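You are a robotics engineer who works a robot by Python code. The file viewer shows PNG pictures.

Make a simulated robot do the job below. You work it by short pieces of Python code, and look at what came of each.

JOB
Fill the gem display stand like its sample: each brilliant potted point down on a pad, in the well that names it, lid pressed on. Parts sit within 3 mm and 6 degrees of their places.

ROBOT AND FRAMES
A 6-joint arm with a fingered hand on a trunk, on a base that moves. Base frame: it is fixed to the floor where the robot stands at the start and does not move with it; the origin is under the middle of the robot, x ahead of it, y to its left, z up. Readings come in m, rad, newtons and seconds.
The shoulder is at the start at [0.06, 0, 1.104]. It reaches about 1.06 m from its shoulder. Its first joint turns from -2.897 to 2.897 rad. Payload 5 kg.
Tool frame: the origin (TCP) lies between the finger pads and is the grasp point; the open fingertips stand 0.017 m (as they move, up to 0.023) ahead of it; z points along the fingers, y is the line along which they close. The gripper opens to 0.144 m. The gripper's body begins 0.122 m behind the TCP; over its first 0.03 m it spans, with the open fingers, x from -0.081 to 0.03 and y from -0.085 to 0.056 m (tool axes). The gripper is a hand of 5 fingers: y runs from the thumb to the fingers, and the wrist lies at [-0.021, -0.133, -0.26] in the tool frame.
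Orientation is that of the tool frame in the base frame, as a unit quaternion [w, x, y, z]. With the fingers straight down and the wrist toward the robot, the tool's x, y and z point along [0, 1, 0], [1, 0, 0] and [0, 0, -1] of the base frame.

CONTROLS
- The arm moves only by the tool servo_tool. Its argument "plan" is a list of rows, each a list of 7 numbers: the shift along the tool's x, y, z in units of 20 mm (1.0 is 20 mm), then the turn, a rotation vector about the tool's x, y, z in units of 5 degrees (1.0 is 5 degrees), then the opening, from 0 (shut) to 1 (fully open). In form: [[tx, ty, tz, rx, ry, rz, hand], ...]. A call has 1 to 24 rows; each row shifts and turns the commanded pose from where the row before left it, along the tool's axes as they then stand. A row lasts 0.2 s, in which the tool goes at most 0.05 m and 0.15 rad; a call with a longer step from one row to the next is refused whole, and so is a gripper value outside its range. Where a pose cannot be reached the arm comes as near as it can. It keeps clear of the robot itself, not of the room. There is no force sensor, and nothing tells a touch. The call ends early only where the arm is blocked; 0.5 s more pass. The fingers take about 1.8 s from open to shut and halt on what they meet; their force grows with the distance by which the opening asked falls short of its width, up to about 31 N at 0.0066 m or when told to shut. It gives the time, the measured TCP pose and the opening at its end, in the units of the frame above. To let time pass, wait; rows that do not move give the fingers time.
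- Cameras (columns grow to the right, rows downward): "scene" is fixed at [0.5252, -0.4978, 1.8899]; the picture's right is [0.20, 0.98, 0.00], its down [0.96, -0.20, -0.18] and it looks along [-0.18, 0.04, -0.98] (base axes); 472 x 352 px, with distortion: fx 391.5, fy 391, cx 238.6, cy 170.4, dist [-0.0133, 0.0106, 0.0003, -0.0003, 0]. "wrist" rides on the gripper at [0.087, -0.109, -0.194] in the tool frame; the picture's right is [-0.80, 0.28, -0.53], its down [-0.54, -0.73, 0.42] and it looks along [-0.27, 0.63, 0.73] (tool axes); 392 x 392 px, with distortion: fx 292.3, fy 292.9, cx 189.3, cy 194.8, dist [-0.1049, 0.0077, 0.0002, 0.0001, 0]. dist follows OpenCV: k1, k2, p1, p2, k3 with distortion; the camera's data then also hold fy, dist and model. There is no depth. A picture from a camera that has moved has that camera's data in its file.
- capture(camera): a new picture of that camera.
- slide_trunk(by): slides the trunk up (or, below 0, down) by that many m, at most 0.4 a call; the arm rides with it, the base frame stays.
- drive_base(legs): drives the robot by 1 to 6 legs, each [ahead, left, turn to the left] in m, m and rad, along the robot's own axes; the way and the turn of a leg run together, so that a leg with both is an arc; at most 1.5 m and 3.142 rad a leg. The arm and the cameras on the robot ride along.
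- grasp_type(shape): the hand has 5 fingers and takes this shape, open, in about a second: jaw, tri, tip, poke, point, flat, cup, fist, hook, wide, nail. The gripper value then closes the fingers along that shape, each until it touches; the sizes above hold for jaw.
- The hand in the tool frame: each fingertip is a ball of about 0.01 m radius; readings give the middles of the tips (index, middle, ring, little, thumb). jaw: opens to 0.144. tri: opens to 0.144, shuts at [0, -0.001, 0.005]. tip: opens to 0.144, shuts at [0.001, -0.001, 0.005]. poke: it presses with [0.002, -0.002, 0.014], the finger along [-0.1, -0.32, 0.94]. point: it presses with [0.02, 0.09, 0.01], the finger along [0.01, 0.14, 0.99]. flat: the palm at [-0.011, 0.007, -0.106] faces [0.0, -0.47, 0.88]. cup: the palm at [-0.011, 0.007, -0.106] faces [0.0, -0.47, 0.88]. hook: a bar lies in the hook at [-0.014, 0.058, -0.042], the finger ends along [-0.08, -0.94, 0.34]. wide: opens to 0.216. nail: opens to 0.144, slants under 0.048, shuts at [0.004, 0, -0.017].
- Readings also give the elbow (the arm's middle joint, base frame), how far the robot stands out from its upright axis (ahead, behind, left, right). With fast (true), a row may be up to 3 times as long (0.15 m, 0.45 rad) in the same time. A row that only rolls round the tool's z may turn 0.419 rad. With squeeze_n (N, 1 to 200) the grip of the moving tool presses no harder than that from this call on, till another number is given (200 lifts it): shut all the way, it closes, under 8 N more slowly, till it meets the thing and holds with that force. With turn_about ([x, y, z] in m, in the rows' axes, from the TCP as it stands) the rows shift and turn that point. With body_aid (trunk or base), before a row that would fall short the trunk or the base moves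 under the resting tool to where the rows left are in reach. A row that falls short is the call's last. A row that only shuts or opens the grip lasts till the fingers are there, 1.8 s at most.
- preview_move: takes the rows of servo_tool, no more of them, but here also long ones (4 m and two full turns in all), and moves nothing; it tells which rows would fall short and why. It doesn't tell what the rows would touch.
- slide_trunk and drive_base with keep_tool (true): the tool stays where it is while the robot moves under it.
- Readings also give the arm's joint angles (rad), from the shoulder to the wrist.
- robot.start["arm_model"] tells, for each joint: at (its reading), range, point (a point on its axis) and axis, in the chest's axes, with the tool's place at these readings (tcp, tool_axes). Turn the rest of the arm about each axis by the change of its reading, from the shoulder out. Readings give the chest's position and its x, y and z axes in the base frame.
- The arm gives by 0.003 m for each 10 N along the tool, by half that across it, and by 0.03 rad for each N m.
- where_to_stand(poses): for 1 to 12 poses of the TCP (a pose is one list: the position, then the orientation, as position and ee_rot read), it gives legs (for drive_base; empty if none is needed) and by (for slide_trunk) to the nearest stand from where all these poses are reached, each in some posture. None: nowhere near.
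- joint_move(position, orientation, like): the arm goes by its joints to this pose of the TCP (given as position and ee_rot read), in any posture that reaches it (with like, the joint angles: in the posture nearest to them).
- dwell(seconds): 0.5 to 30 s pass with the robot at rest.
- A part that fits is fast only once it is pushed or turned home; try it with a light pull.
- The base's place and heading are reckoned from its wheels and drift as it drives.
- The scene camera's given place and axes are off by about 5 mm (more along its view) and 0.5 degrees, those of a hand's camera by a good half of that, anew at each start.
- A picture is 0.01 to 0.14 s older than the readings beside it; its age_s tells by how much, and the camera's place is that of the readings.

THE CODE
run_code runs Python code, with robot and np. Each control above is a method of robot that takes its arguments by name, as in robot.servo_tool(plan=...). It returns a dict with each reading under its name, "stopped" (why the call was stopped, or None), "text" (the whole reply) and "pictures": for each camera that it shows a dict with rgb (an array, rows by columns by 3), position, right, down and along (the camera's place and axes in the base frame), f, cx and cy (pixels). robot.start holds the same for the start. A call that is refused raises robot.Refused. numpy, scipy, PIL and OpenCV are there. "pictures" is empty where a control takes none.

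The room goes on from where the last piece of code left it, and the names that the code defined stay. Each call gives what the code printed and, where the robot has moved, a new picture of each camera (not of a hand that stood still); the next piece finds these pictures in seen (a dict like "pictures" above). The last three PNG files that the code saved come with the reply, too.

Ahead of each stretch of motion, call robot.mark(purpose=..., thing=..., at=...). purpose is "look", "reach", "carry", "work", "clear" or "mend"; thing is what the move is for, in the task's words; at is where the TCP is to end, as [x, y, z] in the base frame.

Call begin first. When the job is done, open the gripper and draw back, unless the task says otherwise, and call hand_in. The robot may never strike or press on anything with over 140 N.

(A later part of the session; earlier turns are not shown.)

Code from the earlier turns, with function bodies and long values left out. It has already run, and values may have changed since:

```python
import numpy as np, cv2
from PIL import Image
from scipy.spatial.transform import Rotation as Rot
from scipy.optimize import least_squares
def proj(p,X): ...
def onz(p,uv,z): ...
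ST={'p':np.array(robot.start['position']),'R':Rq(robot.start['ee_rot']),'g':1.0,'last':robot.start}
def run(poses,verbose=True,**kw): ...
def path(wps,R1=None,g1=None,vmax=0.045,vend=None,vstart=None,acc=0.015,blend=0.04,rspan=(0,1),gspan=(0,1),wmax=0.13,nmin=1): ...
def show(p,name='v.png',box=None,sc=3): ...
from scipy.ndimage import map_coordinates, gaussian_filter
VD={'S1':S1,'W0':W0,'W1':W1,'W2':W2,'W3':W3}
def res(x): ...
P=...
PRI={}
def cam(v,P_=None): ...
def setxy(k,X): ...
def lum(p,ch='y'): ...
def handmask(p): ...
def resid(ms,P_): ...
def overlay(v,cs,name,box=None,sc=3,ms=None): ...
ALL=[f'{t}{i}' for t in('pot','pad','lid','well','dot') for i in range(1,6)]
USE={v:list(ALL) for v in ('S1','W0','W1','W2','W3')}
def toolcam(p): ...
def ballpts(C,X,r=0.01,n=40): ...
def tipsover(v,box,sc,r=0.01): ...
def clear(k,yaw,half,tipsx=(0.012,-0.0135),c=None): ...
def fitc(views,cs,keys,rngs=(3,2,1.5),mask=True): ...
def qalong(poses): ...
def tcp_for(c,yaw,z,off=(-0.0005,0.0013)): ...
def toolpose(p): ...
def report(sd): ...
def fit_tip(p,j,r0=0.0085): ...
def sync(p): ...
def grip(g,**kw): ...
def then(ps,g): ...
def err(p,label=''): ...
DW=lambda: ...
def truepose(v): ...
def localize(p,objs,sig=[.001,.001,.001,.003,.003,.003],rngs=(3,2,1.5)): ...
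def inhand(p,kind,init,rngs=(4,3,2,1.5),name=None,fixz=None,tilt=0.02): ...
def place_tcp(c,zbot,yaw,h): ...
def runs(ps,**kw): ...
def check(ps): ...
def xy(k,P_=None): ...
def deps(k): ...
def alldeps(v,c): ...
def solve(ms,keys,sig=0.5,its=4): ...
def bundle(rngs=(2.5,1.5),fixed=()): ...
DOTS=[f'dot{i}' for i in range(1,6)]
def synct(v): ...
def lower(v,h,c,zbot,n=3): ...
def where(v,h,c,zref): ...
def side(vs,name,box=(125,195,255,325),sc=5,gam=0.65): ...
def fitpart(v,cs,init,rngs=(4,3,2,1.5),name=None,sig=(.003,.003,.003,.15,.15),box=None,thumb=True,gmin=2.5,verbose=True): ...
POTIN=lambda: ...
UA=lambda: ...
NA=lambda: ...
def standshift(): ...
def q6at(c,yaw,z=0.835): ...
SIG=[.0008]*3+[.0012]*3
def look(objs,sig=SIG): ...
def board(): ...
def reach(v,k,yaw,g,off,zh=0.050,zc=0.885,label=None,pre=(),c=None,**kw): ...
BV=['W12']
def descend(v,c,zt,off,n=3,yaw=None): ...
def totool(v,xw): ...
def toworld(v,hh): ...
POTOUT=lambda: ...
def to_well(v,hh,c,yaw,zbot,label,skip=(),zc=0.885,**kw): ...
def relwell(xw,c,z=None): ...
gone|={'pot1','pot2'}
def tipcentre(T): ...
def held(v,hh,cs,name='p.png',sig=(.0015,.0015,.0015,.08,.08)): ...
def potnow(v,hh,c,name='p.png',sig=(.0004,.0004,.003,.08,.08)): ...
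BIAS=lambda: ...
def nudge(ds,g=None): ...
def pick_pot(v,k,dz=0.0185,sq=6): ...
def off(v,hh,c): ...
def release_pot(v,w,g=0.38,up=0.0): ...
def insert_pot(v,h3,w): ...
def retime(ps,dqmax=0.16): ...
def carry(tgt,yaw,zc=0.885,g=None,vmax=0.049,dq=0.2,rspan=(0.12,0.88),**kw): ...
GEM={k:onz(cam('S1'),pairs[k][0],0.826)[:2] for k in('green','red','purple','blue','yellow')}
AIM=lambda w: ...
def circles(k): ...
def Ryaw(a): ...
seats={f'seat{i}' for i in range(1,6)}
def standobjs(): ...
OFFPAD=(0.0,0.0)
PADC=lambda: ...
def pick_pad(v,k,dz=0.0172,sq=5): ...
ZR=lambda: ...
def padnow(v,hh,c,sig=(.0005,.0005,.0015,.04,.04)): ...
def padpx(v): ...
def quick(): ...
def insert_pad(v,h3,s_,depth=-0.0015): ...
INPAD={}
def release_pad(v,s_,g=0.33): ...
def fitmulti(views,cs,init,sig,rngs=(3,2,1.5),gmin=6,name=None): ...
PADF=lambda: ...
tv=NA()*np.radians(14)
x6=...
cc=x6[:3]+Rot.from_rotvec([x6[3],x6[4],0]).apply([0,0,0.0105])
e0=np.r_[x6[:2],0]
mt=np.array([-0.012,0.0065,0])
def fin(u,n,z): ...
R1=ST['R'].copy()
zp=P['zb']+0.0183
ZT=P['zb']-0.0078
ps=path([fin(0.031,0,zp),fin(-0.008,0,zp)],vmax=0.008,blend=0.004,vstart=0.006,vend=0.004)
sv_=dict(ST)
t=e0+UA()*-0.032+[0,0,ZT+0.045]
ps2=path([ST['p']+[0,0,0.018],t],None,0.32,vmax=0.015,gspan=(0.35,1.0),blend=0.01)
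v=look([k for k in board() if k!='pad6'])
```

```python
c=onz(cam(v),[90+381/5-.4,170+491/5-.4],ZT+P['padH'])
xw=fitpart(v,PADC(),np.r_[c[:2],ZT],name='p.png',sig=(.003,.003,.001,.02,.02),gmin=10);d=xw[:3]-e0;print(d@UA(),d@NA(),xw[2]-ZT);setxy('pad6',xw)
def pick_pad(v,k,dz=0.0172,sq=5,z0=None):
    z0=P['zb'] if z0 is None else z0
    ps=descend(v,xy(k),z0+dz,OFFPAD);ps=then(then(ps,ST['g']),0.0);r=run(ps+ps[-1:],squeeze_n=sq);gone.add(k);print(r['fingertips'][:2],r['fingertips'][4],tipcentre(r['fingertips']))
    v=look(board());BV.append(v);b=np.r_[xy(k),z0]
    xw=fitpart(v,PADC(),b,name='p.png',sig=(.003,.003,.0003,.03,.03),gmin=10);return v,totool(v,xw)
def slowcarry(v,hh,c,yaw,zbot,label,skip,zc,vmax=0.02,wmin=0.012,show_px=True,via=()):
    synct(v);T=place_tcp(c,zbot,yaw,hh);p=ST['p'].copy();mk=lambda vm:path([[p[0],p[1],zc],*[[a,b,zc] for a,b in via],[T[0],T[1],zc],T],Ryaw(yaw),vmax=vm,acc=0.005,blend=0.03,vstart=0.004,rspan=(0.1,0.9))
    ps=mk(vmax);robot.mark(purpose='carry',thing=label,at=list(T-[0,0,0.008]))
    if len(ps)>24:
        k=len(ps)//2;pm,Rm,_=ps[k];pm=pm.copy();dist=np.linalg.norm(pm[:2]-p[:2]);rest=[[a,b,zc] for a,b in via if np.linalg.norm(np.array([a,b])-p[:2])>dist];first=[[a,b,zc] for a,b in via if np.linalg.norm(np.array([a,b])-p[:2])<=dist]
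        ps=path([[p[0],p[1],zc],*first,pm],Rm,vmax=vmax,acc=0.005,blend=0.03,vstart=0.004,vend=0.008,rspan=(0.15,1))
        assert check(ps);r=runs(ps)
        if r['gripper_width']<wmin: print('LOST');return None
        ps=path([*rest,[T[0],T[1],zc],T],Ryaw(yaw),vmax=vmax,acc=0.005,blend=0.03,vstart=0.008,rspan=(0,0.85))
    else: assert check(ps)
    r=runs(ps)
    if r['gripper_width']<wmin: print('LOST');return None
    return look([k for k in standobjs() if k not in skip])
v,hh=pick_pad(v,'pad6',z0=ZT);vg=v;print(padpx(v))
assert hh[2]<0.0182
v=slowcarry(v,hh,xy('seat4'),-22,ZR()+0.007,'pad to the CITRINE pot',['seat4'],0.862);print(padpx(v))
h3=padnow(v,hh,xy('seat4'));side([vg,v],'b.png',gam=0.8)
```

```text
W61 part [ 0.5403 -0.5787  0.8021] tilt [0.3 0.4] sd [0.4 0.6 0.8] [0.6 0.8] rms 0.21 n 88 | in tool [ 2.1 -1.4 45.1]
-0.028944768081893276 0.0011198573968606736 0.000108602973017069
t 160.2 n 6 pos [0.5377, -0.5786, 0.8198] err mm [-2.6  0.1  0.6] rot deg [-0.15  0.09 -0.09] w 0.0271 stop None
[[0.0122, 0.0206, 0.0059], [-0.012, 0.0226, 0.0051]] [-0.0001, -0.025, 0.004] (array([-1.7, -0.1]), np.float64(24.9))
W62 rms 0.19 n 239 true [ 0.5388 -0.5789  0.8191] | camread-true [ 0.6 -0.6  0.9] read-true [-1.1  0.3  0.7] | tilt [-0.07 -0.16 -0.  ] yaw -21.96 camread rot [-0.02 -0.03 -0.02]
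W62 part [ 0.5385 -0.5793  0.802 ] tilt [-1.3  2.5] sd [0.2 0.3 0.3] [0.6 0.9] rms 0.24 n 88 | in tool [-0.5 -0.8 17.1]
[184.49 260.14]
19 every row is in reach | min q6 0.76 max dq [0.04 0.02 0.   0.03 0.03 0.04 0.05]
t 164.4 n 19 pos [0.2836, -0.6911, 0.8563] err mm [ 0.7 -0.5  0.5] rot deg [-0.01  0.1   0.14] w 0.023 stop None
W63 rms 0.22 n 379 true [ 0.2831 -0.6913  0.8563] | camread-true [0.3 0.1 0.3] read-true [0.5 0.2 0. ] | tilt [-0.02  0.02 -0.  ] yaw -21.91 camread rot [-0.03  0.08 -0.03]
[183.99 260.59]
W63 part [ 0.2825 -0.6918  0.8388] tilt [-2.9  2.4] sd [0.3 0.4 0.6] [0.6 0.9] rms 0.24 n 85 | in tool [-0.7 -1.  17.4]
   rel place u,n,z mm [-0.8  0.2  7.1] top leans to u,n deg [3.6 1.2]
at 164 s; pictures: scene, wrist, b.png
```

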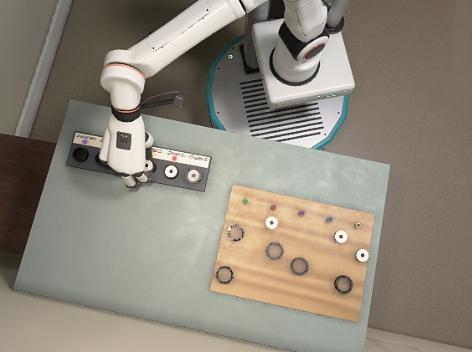

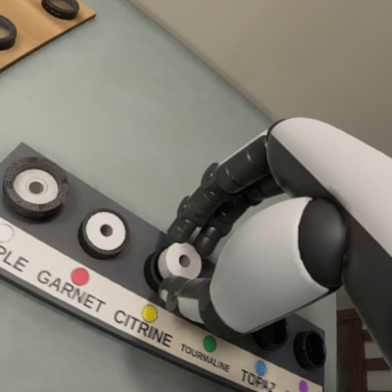

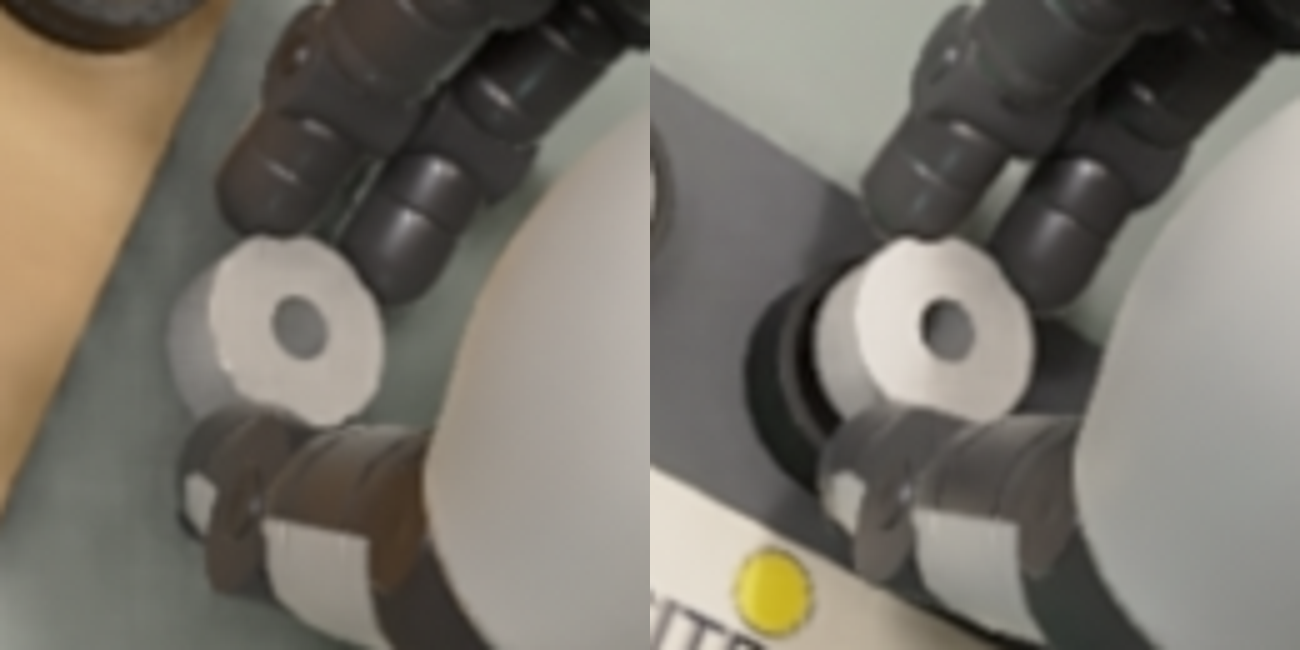

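```python
def finish_pad(v,h3,s_):
    v,h3,ok=insert_pad(v,h3,s_,depth=min(-0.0015,0.0155-h3[2]))
    xw=toworld(v,h3)
    if not(ok and xw[2]-ZR()<-0.0007 and off(v,h3,xy(s_))<1.1): print('not released');return v,h3,False
    v,tl,zt=release_pad(v,s_)
    good=tl<3 and zt<0.0142
    if good: seats.discard(s_);setxy('inpad'+s_[-1],INPAD[s_]);seats.add('inpad'+s_[-1])
    return v,h3,good
v,h3,good=finish_pad(v,h3,'seat4');print(good)
```

```text
t 165.0 n 2 pos [0.2831, -0.6903, 0.852] err mm [-0.1  0.2  1.1] rot deg [0.11 0.15 0.06] w 0.023 stop None
W64 rms 0.2 n 381 true [ 0.2835 -0.6909  0.8514] | camread-true [0.  0.  0.2] read-true [-0.4  0.6  0.6] | tilt [-0.03  0.09 -0.  ] yaw -21.88 camread rot [-0.03  0.08  0.1 ]
W64 part [ 0.2828 -0.6914  0.834 ] tilt [-3.   2.7] sd [0.2 0.3 0.3] [0.6 0.9] rms 0.23 n 85 | in tool [-0.7 -1.  17.4]
   rel place u,n,z mm [-0.3  0.4  2.3] top leans to u,n deg [3.8 1.4]
0.4721800938729066
t 165.8 n 3 pos [0.2822, -0.6903, 0.8477] err mm [-1.1  0.2  0.5] rot deg [-0.14  0.04  0.03] w 0.023 stop None
W65 rms 0.21 n 383 true [ 0.2829 -0.6903  0.8473] | camread-true [ 0.   0.6 -0.2] read-true [-0.7 -0.   0.4] | tilt [-0.04  0.07 -0.  ] yaw -21.9 camread rot [0.09 0.01 0.05]
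W65 part [ 0.2823 -0.6908  0.8298] tilt [-3.1  2.6] sd [0.2 0.3 0.3] [0.6 0.9] rms 0.23 n 86 | in tool [-0.7 -1.  17.4]
   rel place u,n,z mm [ 0.  -0.3 -1.9] top leans to u,n deg [3.8 1.2]
t 167.5 n 1 pos [0.2821, -0.6902, 0.8477] err mm [-0.8  0.1  0.4] rot deg [-0.03  0.13  0.04] w 0.0494 stop None
W66 rms 0.2 n 362 true [ 0.2828 -0.6901  0.8473] | camread-true [ 0.1  0.5 -0.2] read-true [-0.7 -0.1  0.4] | tilt [-0.03  0.08 -0.  ] yaw -21.91 camread rot [0.1  0.02 0.06]
W66 part [ 0.2819 -0.691   0.8161] tilt [0.3 0.2] sd [0.4 0.6 0.8] [0.6 0.7] rms 0.15 n 94 | in tool [-1.1 -1.6 31.2]
   rel place u,n,z mm [-0.3 -0.5 11.9] top leans to u,n deg [-0.2  0.4]
True
at 168 s; pictures: scene, wrist, b.png, a.png
```

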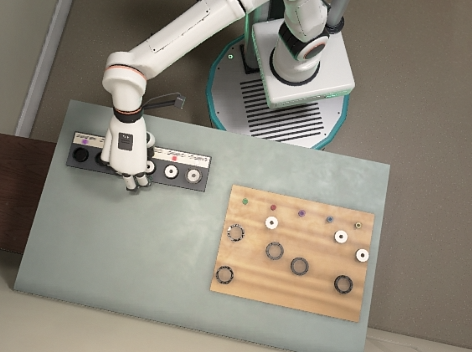

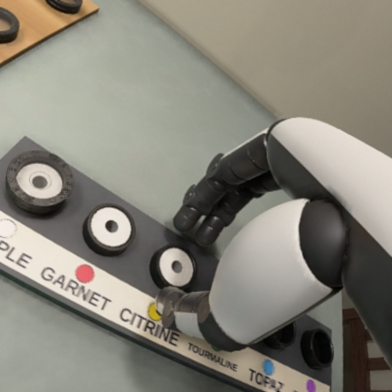

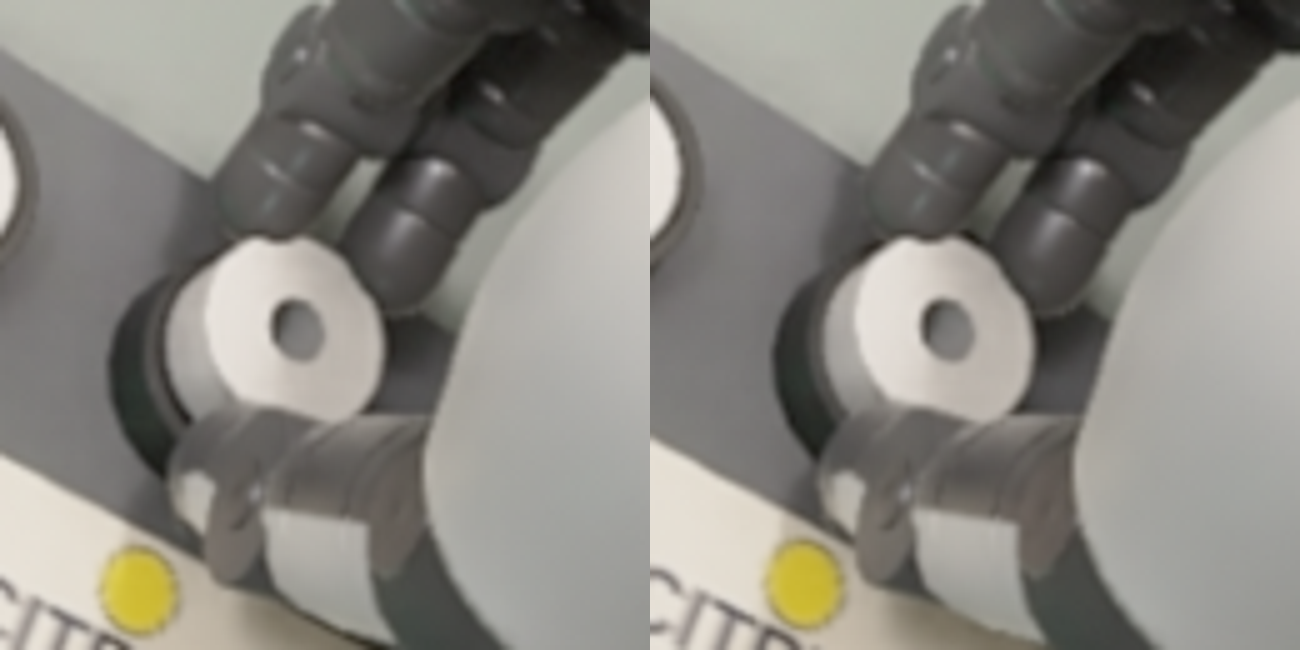

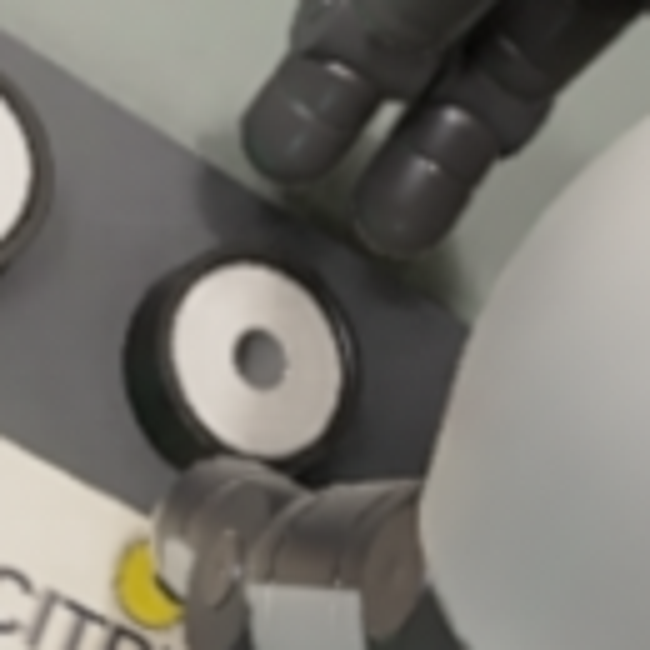

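```python
VIA=[(UA()*-0.27+NA()*0.635)[:2]]
print({k:(round(g@UA()[:2],3),round(g@NA()[:2],3)) for k,g in GEM.items()})
v=reach(v,'pad2',-20,0.32,OFFPAD,label='third pad',zc=0.874,zh=0.044,gspan=(0.3,0.8));BV.append(v)
m=fitc([v],circles('pad2'),['pad2_x','pad2_y'],(2,1.5))
v,hh=pick_pad(v,'pad2',dz=0.0168);vg=v;print(padpx(v))
assert hh[2]<0.0180
v=slowcarry(v,hh,xy('seat3'),-22,ZR()+0.007,'pad to the TOURMALINE pot',['seat3'],0.864,via=VIA);print(padpx(v))
h3=padnow(v,hh,xy('seat3'));side([vg,v],'b.png',gam=0.8)
```

```text
{'green': (np.float64(-0.255), np.float64(0.564)), 'red': (np.float64(-0.178), np.float64(0.566)), 'purple': (np.float64(-0.1), np.float64(0.566)), 'blue': (np.float64(-0.023), np.float64(0.568)), 'yellow': (np.float64(0.055), np.float64(0.57))}
16 every row is in reach | min q6 0.76 max dq [0.12 0.07 0.   0.08 0.12 0.06 0.19]
t 171.8 n 16 pos [0.5707, -0.2138, 0.8527] err mm [ 0.9  2.1 -1.1] rot deg [-0.04  0.11 -0.21] w 0.0474 stop None
W67 rms 0.09 n 300 true [ 0.5705 -0.2129  0.8533] | camread-true [ 0.4 -1.7 -0.1] read-true [ 0.2 -0.9 -0.6] | tilt [ 0.04 -0.11  0.  ] yaw -20.13 camread rot [-0.01 -0.01  0.07]
0.21 {'pad2_x': (569.8, 0.11), 'pad2_y': (-216.03, 0.09)}
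t 174.6 n 6 pos [0.5697, -0.2173, 0.827] err mm [-0.1 -1.3  0.4] rot deg [-0.14  0.31 -0.08] w 0.0246 stop None
[[0.0129, 0.0208, 0.0057], [-0.012, 0.0201, 0.0055]] [0.0002, -0.027, 0.0044] (array([ 1.1, -1.6]), np.float64(25.4))
W68 rms 0.1 n 235 true [ 0.5696 -0.2179  0.8269] | camread-true [ 0.5 -0.7  0.8] read-true [0.1 0.6 0.1] | tilt [ 0.04 -0.05  0.  ] yaw -20.16 camread rot [-0.01  0.03 -0.01]
W68 part [ 0.5687 -0.2155  0.8099] tilt [-0.8  1.2] sd [0.2 0.3 0.3] [0.6 0.9] rms 0.23 n 90 | in tool [ 1.9 -2.3 16.9]
[181.84 260.71]
20 every row is in reach | min q6 0.71 max dq [0.05 0.02 0.   0.02 0.05 0.03 0.07]
t 179.6 n 20 pos [0.4639, -0.5171, 0.864] err mm [ 1.  -0.2  0. ] rot deg [-0.13  0.07  0.19] w 0.0235 stop None
t 184.5 n 19 pos [0.26, -0.7535, 0.8563] err mm [ 0.6 -0.2  0.6] rot deg [-0.14  0.29  0.23] w 0.0235 stop None
W69 rms 0.31 n 245 true [ 0.2601 -0.7548  0.857 ] | camread-true [ 0.6  0.  -0.9] read-true [-0.1  1.3 -0.7] | tilt [-0.21  0.18 -0.01] yaw -21.63 camread rot [ 0.05 -0.03 -0.09]
[181.48 260.48]
W69 part [ 0.2593 -0.7523  0.8398] tilt [-1.2  1.8] sd [0.3 0.4 0.6] [0.6 0.8] rms 0.22 n 88 | in tool [ 2.1 -2.3 17. ]
   rel place u,n,z mm [-1.   1.2  8.2] top leans to u,n deg [1.8 1.2]
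at 185 s; pictures: scene, wrist, b.png
```

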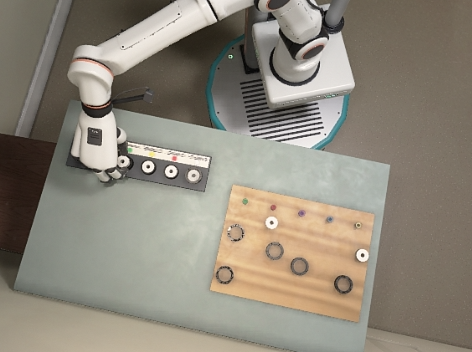

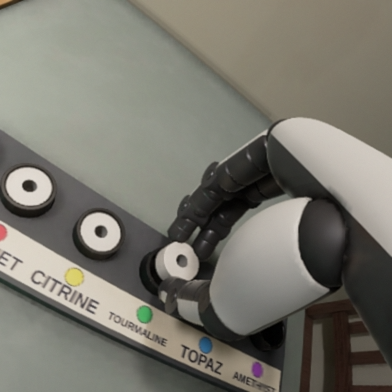

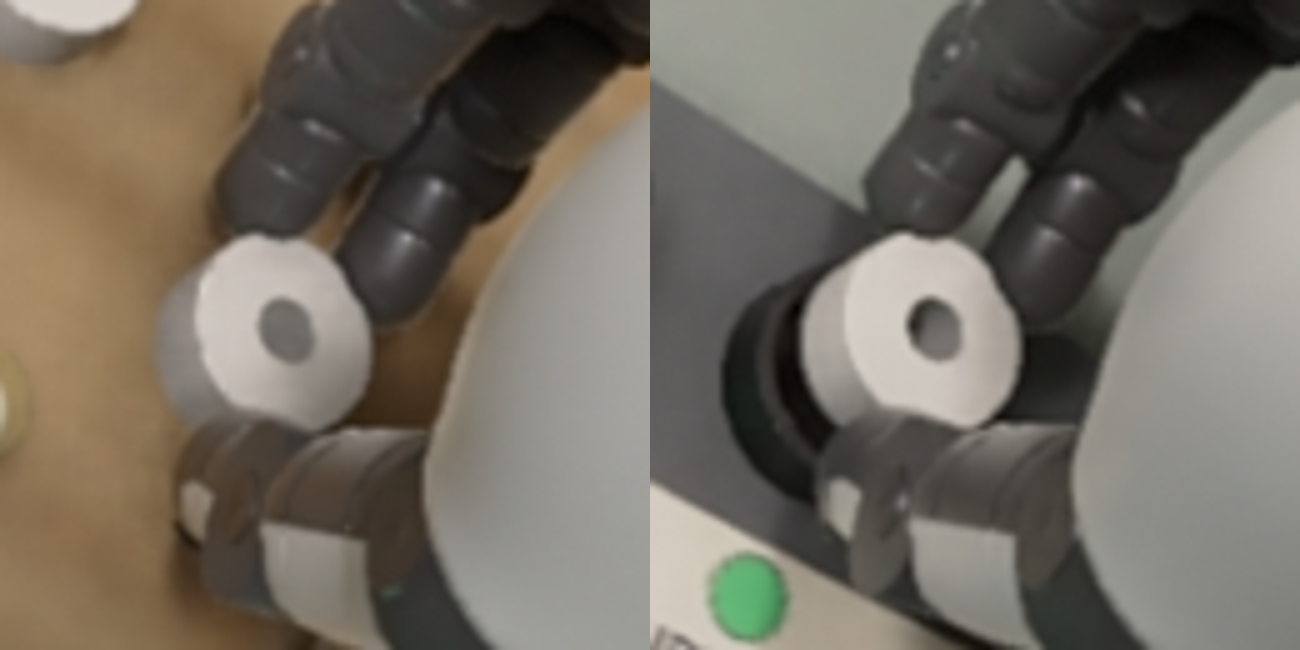

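```python
def use(v,objs):
    USE[v]=list(objs)
    for i in range(6): PRI[f'e{v}_{i}']=(0,SIG[i])
use('W47',DOTS+['seat2','seat3','seat4']);use('W59',DOTS+['samp0','lid1','lid2','seat1','seat2','seat3','inpad5']);use('W63',DOTS+['samp0','lid1','lid2','seat1','seat2','inpad5'])
use('W66',DOTS+['samp0','lid1','lid2','seat1','seat2','inpad5','inpad4']);use('W69',DOTS+['seat1','inpad5','inpad4'])
def seatrep():
    for k in [f'seat{i}' for i in range(1,6)]+[f'inpad{i}' for i in range(1,6)]:
        if k+'_x' in P: d=np.r_[xy(k)-xy('well'+k[-1]),0];print(k,round(d@UA()*1e3,1),round(d@NA()*1e3,1),end=' | ')
    print()
ms,e,sd=bundle((2,1.5));print(e);report(sd);seatrep()
h3=padnow(v,hh,xy('seat3'),sig=(.001,.001,.0004,.04,.04))
v,h3,good=finish_pad(v,h3,'seat3');print(good)
```

```text
0.1837257622941404
biasscene=-68.33(21.47) biaswrist=-277.27(19.20) dotR=6.25(0.02) dotn=-38.56(0.05) dotu=-0.15(0.03) ds0=3.46(2.48) ds1=0.06(4.31) ds2=6.42(1.64) ds3=-3.24(4.00) ds4=7.14(2.22) ds5=-5.75(0.73) dw0=-1.42(0.91) dw1=-2.60(0.81) dw2=0.75(1.14) dw3=-3.84(0.51) dw4=1.83(0.48) dw5=-0.74(0.49) flZ=-3.09(0.14) holeR=5.50(0.02) lidH=11.05(0.08) lidR=23.47(0.03) padH=14.13(0.07) padR=16.18(0.02) padZ=11.87(0.30) pitch=64.02(0.07) potH=19.91(0.11) potR=20.00(0.04) potRi=17.17(0.03) potRn=19.40(0.05) rimZ=13.13(0.12) sLidZ=20.32(0.24) sPadZ=12.85(0.26) sta=1185.60(0.64) wellR=20.85(0.04) wellRf=20.80(0.04) zb=809.70(1.49) zs=818.18(1.49)
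seat1 0.3 0.9 | seat2 -0.1 0.8 | seat3 0.1 0.3 | seat4 0.7 0.0 | seat5 0.4 -0.2 | inpad4 0.5 -0.7 | inpad5 0.8 0.4 | 
W69 part [ 0.2592 -0.752   0.8392] tilt [-1.1  1.8] sd [0.3 0.3 0.4] [0.6 0.9] rms 0.26 n 88 | in tool [ 2.3 -2.3 16.9]
   rel place u,n,z mm [-0.8  0.9  7.9] top leans to u,n deg [1.7 1.2]
t 185.4 n 2 pos [0.2596, -0.7527, 0.8517] err mm [0.1 1.  1.6] rot deg [0.03 0.13 0.  ] w 0.0235 stop None
W70 rms 0.22 n 243 true [ 0.26   -0.7535  0.8511] | camread-true [ 0.7  0.3 -0.1] read-true [-0.4  0.8  0.6] | tilt [-0.13  0.14 -0.01] yaw -21.84 camread rot [ 0.01 -0.01  0.1 ]
W70 part [ 0.2592 -0.7507  0.8342] tilt [-1.   1.7] sd [0.2 0.3 0.3] [0.5 0.8] rms 0.2 n 89 | in tool [ 2.3 -2.3 16.9]
   rel place u,n,z mm [0.4 0.4 2.8] top leans to u,n deg [1.5 1.2]
0.5758536449146923
t 186.0 n 3 pos [0.2589, -0.7547, 0.8477] err mm [-0.6 -0.9  0.9] rot deg [-0.01  0.15  0.08] w 0.0235 stop None
W71 rms 0.18 n 246 true [ 0.2599 -0.7536  0.8472] | camread-true [ 0.  -0.2 -0.6] read-true [-1.  -1.1  0.5] | tilt [-0.17  0.12 -0.01] yaw -21.92 camread rot [0.01 0.   0.  ]
W71 part [ 0.2591 -0.7508  0.8302] tilt [-1.1  1.7] sd [0.2 0.3 0.3] [0.5 0.8] rms 0.26 n 89 | in tool [ 2.3 -2.3 16.9]
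   rel place u,n,z mm [ 0.3  0.4 -1.1] top leans to u,n deg [1.6 1.1]
t 187.7 n 1 pos [0.2593, -0.7533, 0.8465] err mm [-0.6  0.3 -0.7] rot deg [0.04 0.17 0.16] w 0.0462 stop None
W72 rms 0.2 n 223 true [ 0.2599 -0.7537  0.8462] | camread-true [ 0.1  0.1 -0.6] read-true [-0.6  0.4  0.3] | tilt [-0.1   0.21 -0.01] yaw -21.8 camread rot [0.02 0.01 0.07]
W72 part [ 0.2592 -0.7507  0.8159] tilt [ 1.2 -0.2] sd [0.4 0.6 0.8] [0.6 0.7] rms 0.1 n 95 | in tool [ 2.6 -2.7 30.2]
   rel place u,n,z mm [ 0.1  0.4 11.9] top leans to u,n deg [-1.2  0.3]
True
at 188 s; pictures: scene, wrist, b.png, a.png
```

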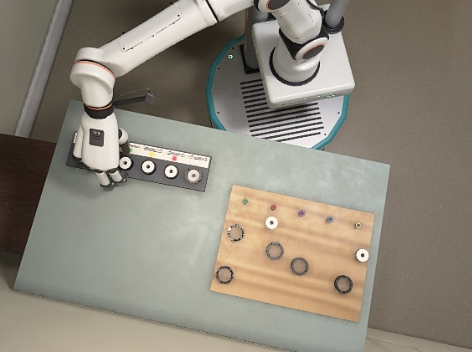

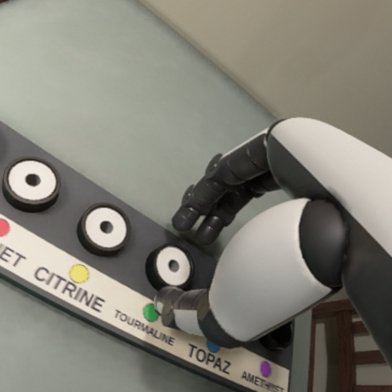

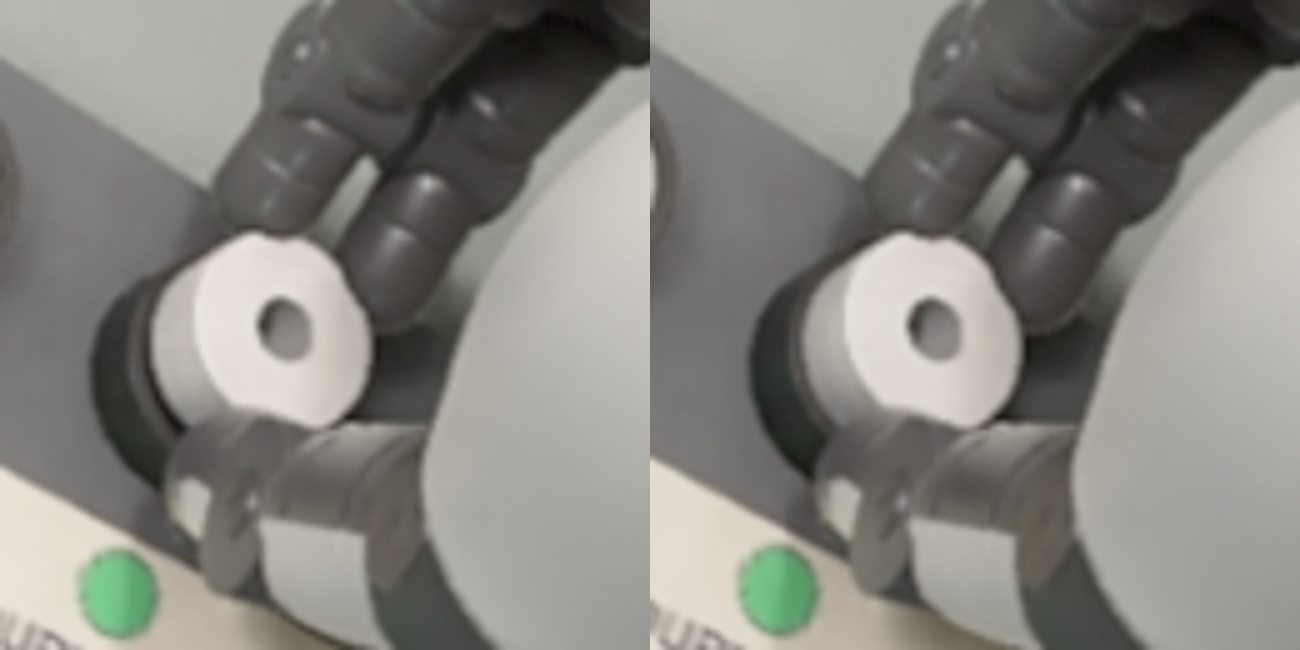

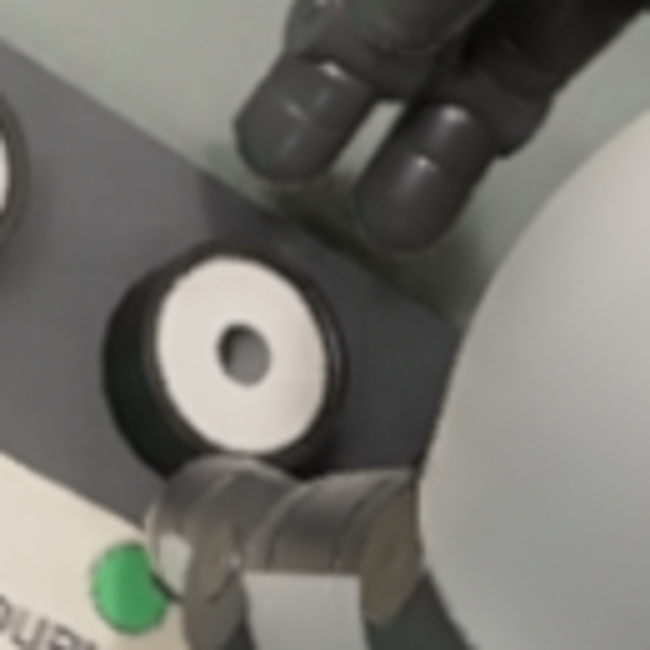

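```python
use(v,DOTS+['seat1','inpad5','inpad4','inpad3'])
v=reach(v,'pad3',0,0.32,OFFPAD,label='fourth pad',zc=0.874,zh=0.044,gspan=(0.3,0.8));BV.append(v)
m=fitc([v],circles('pad3'),['pad3_x','pad3_y'],(2,1.5))
v,hh=pick_pad(v,'pad3',dz=0.0168);vg=v;print(padpx(v))
assert hh[2]<0.0181
v=slowcarry(v,hh,xy('seat2'),-24,ZR()+0.007,'pad to the TOPAZ pot',['seat2'],0.864,via=VIA);print(padpx(v))
h3=padnow(v,hh,xy('seat2'));side([vg,v],'b.png',gam=0.8)
```

```text
18 every row is in reach | min q6 0.73 max dq [0.11 0.08 0.   0.1  0.07 0.06 0.11]
t 192.3 n 18 pos [0.6298, -0.1718, 0.8549] err mm [ 0.9 -0.2  1.2] rot deg [-0.08 -0.03 -0.  ] w 0.0458 stop None
W73 rms 0.11 n 106 true [ 0.6296 -0.1723  0.8546] | camread-true [ 0.4 -0.1  0.4] read-true [0.2 0.5 0.3] | tilt [ 0.04 -0.13  0.  ] yaw -0.08 camread rot [-0.   -0.01 -0.02]
0.13 {'pad3_x': (628.96, 0.1), 'pad3_y': (-171.64, 0.09)}
t 194.7 n 6 pos [0.6278, -0.1722, 0.8264] err mm [-1.2 -0.6 -0.1] rot deg [-0.04  0.18  0.07] w 0.0247 stop None
[[0.0124, 0.0204, 0.0068], [-0.0122, 0.022, 0.006]] [0.0, -0.0258, 0.0042] (array([-1.3, -0.7]), np.float64(25.2))
W74 rms 0.11 n 66 true [ 0.6288 -0.1713  0.827 ] | camread-true [-0.3  0.2 -0.2] read-true [-1.  -0.9 -0.6] | tilt [ 0.09 -0.03  0.  ] yaw -0.03 camread rot [-0.    0.01 -0.01]
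W74 part [ 0.6284 -0.1724  0.8097] tilt [-0.7  1.3] sd [0.3 0.2 0.3] [0.7 0.8] rms 0.2 n 87 | in tool [-1.2 -1.  17.3]
[185.37 261.26]
23 every row is in reach | min q6 0.67 max dq [0.04 0.02 0.   0.02 0.04 0.04 0.06]
t 199.8 n 23 pos [0.4655, -0.5159, 0.8641] err mm [-0.6 -0.4  0.1] rot deg [ 0.14 -0.28  0.2 ] w 0.0247 stop None
t 205.4 n 22 pos [0.235, -0.8088, 0.8553] err mm [-1.   1.  -0.3] rot deg [-0.26 -0.1  -0.09] w 0.0239 stop None
W75 rms 0.18 n 210 true [ 0.2353 -0.8092  0.8546] | camread-true [ 0.9  0.9 -0.2] read-true [-0.3  0.4  0.7] | tilt [-0.28 -0.39 -0.  ] yaw -24.13 camread rot [ 0.03 -0.03 -0.01]
[185.81 261.44]
W75 part [ 0.2344 -0.8103  0.8375] tilt [0.1 1.4] sd [0.3 0.4 0.6] [0.5 0.9] rms 0.26 n 85 | in tool [-1.3 -1.1 17.1]
   rel place u,n,z mm [ 0.1 -0.8  6.2] top leans to u,n deg [0.5 1.3]
at 205 s; pictures: scene, wrist, b.png
```

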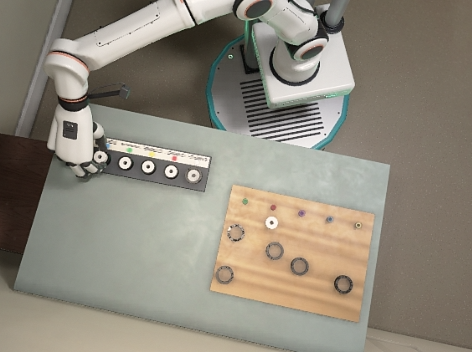

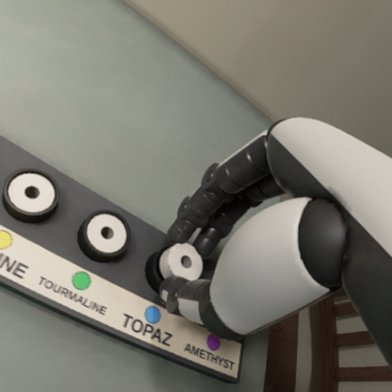

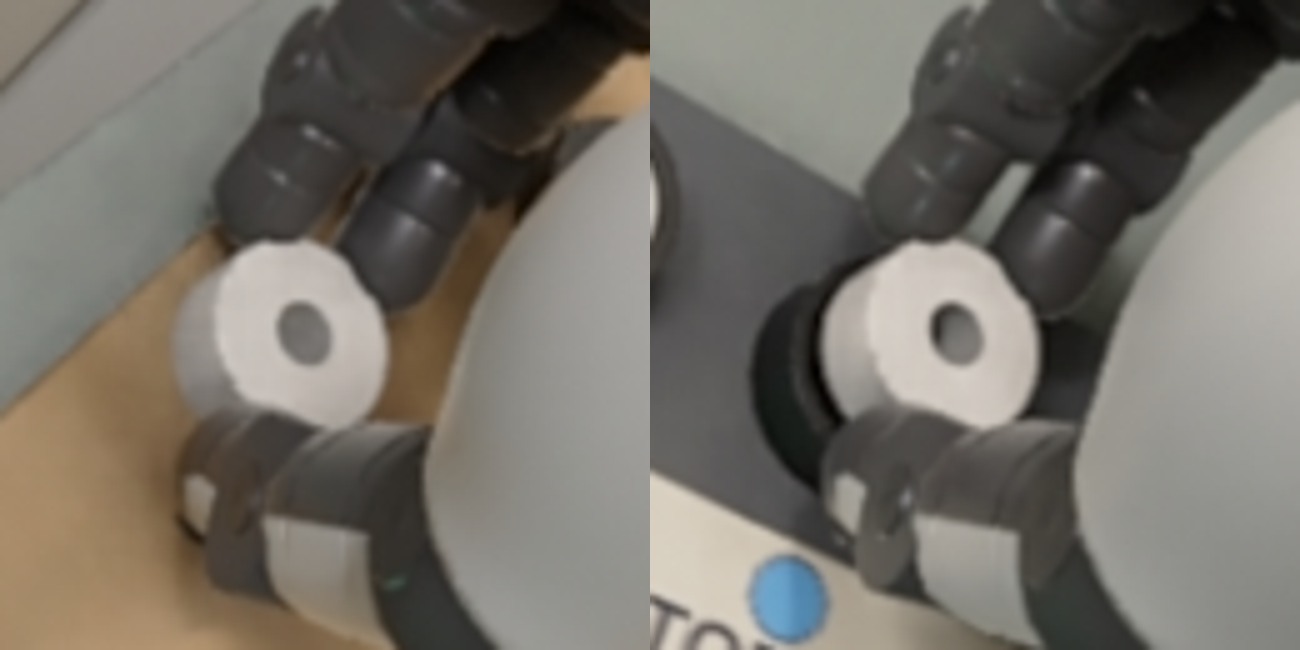

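```python
v,h3,good=finish_pad(v,h3,'seat2');print(good);vlast=v
use(v,DOTS+['inpad5','inpad4','inpad3','inpad2'])
def gemtile(v,k,sc=9,W_=36,z=0.824):
    C=cam(v);X=np.r_[GEM[k],z]
    if (X-C['position'])@C['along']<0.1: return None
    c=np.round(proj(C,X)).astype(int)
    if min(c)<W_//2 or max(c)>391-W_//2: return None
    m=VD[v].get('mask');
    if m is not None and m[c[1],c[0]]: return None
    d=X-C['position'];ang=np.degrees(np.arccos(-d[2]/np.linalg.norm(d)))
    if np.linalg.norm(d)>0.48 or (d@C['along'])/np.linalg.norm(d)<0.72: return None
    I=np.array(Image.fromarray(VD[v]['rgb'][c[1]-W_//2:c[1]+W_//2,c[0]-W_//2:c[0]+W_//2]).resize((W_*sc,W_*sc),Image.BICUBIC))
    cv2.putText(I,f'{v} {ang:.0f}',(4,18),0,0.6,(255,255,255),2);return I,ang
GV={}
rows=[]
for k in GEM:
    T=[(v_,gemtile(v_,k,sc=7)) for v_ in ['W2','W3','W4','W5','W12','W13','W15','W16','W17','W36','W37','W39','W40','W41','W44','W54','W55','W60','W67','W68','W73','W74'] if v_ in VD]
    T=sorted([(t[1],v_,t[0]) for v_,t in T if t is not None],key=lambda a:a[0]);GV[k]=[t[1] for t in T];print(k,[(t[1],round(t[0])) for t in T])
    sel=[T[int(round(i))] for i in np.linspace(0,len(T)-1,6)];rows.append(np.hstack([t[2] for t in sel]))
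Image.fromarray(np.vstack(rows)).save('c.png')
```

```text
t 206.0 n 2 pos [0.2376, -0.8092, 0.8507] err mm [1.6 0.4 0.4] rot deg [0.09 0.2  0.05] w 0.0239 stop None
W76 rms 0.18 n 211 true [ 0.2374 -0.8094  0.8512] | camread-true [-0.2  0.1  0.5] read-true [ 0.2  0.2 -0.5] | tilt [-0.11 -0.3   0.  ] yaw -24.06 camread rot [-0.   -0.01 -0.01]
W76 part [ 0.2365 -0.8105  0.8341] tilt [0.3 1.4] sd [0.2 0.3 0.3] [0.5 0.8] rms 0.26 n 85 | in tool [-1.3 -1.1 17.1]
   rel place u,n,z mm [0.7 1.2 2.8] top leans to u,n deg [0.3 1.4]
1.390912310498041
not released
False
green [('W55', 17), ('W3', 30)]
red [('W3', 26), ('W4', 28), ('W5', 32), ('W36', 56)]
purple [('W15', 18), ('W39', 18), ('W17', 18), ('W16', 21), ('W40', 21), ('W4', 22), ('W5', 25), ('W3', 29), ('W67', 45), ('W68', 48), ('W36', 49), ('W37', 53)]
blue [('W12', 18), ('W15', 18), ('W17', 20), ('W13', 20), ('W16', 22), ('W39', 22), ('W40', 26), ('W4', 28), ('W5', 31), ('W36', 40), ('W37', 44)]
yellow [('W12', 16), ('W13', 18), ('W73', 22), ('W67', 23), ('W68', 25), ('W74', 25), ('W39', 33), ('W4', 38), ('W40', 38), ('W5', 42)]
at 206 s; pictures: scene, wrist, c.png
```

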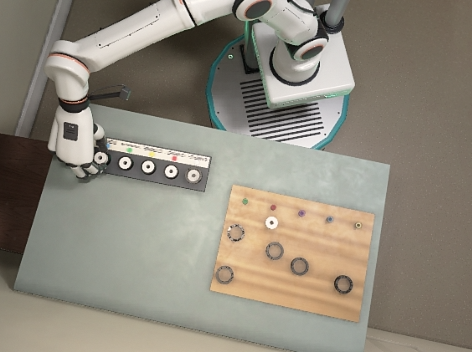

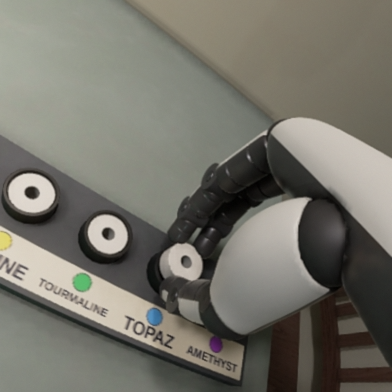

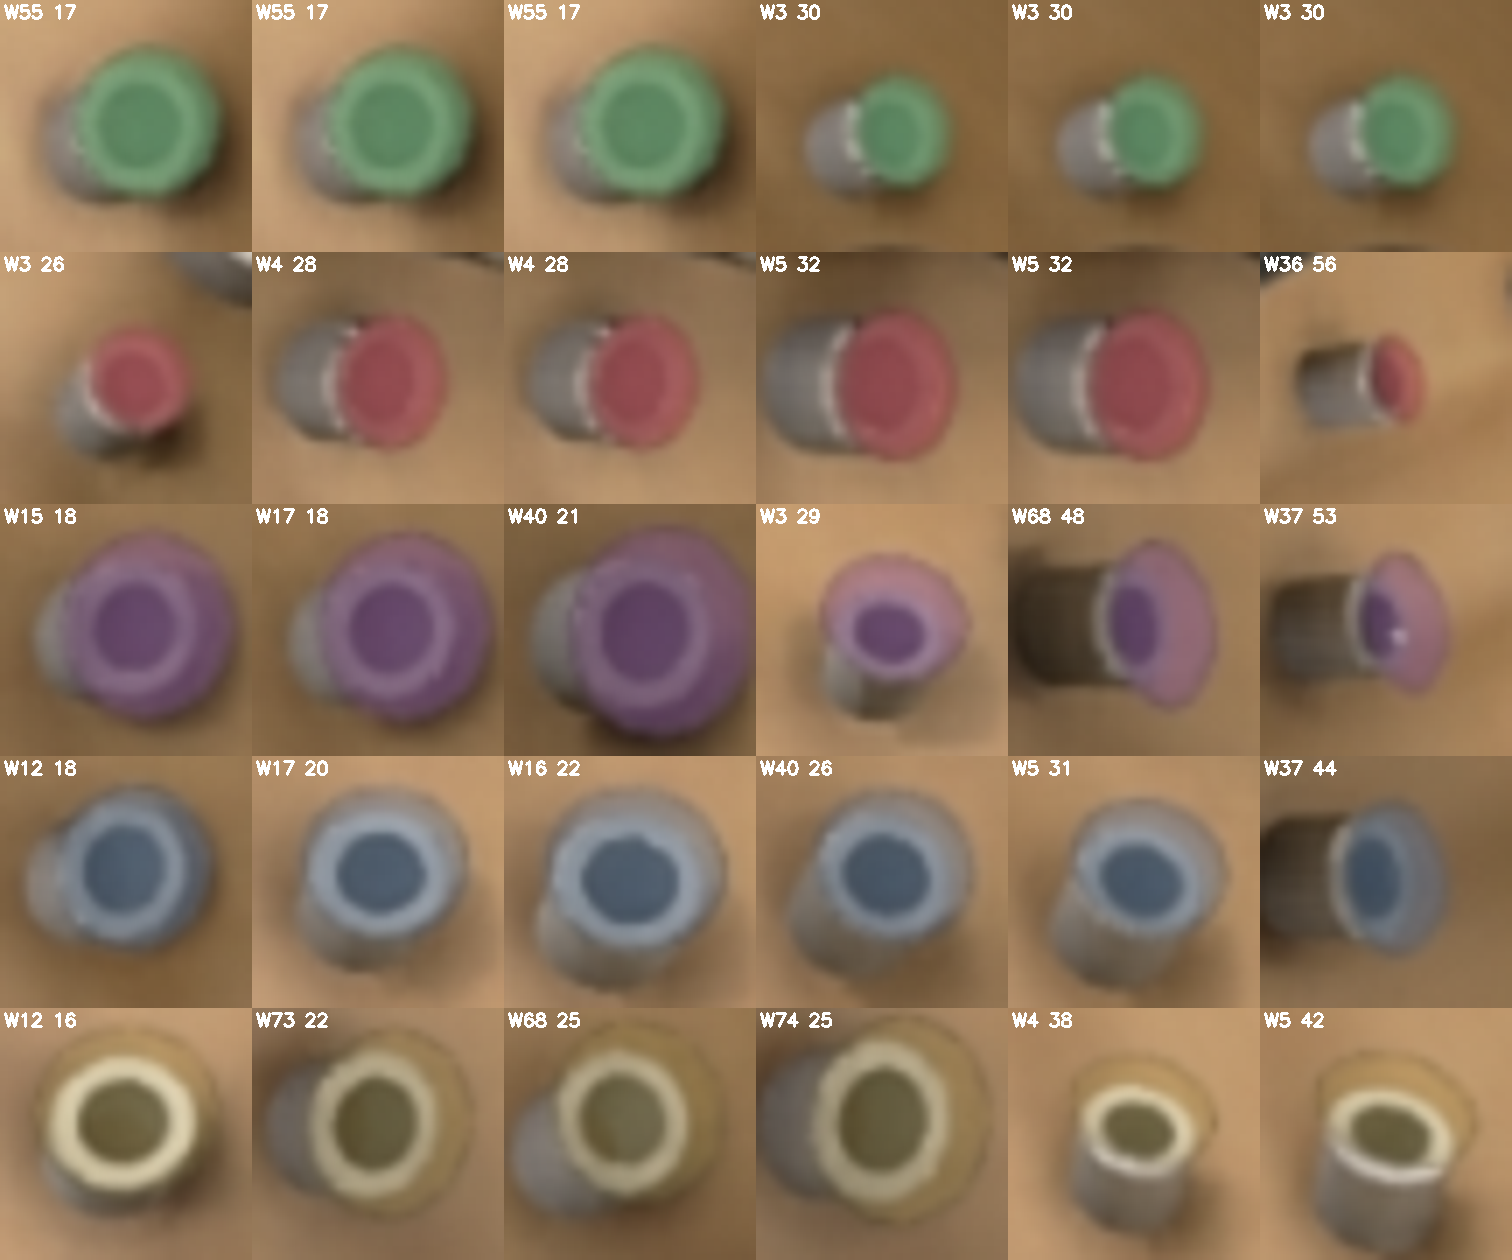

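```python
del USE[v]
def finish_pad2(v,h3,s_):
    c=xy(s_);r=run(lower(v,h3,c,ZR()+min(-0.0015,0.0155-h3[2]),3))
    v2=look([k for k in standobjs() if k!=s_]);h3=padnow(v2,h3,c,sig=(.0005,.0005,.0004,.04,.04));side([v,v2],'b.png');v=v2;xw=toworld(v,h3)
    if not(xw[2]-ZR()<-0.0007 and off(v,h3,c)<1.1): print('not released');return v,h3,False
    v,tl,zt=release_pad(v,s_);good=tl<3 and zt<0.0142
    if good: seats.discard(s_);setxy('inpad'+s_[-1],INPAD[s_]);seats.add('inpad'+s_[-1])
    return v,h3,good
v,h3,good=finish_pad2(v,h3,'seat2');print(good)
if good: use(v,DOTS+['inpad5','inpad4','inpad3','inpad2'])
```

```text
t 207.0 n 3 pos [0.236, -0.8092, 0.8466] err mm [-0.   0.5 -0.2] rot deg [-0.15  0.2  -0.03] w 0.0239 stop None
W77 rms 0.18 n 212 true [ 0.2361 -0.8104  0.8471] | camread-true [ 0.5  0.6 -0.5] read-true [-0.1  1.2 -0.5] | tilt [-0.23 -0.31 -0.  ] yaw -24.0 camread rot [ 0.01 -0.01  0.02]
W77 part [ 0.2352 -0.8114  0.8299] tilt [-0.1  1.3] sd [0.2 0.3 0.3] [0.5 0.9] rms 0.27 n 87 | in tool [-1.3 -1.1 17.1]
   rel place u,n,z mm [-0.7  0.4 -1.4] top leans to u,n deg [0.6 1.1]
t 208.7 n 1 pos [0.2359, -0.8092, 0.8462] err mm [-0.2  1.2 -0.9] rot deg [-0.02  0.21 -0.09] w 0.0469 stop None
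W78 rms 0.18 n 194 true [ 0.2359 -0.8103  0.8466] | camread-true [ 0.5  0.6 -0.4] read-true [-0.   1.1 -0.4] | tilt [-0.2  -0.31 -0.  ] yaw -24.02 camread rot [ 0.01 -0.    0.05]
W78 part [ 0.2353 -0.8105  0.8166] tilt [-0.1 -0.8] sd [0.3 0.6 0.8] [0.6 0.7] rms 0.14 n 92 | in tool [-0.4 -1.8 30. ]
   rel place u,n,z mm [ 0.2 -0.1 12.5] top leans to u,n deg [-0.2 -0.8]
True
at 209 s; pictures: scene, wrist, b.png, a.png
```

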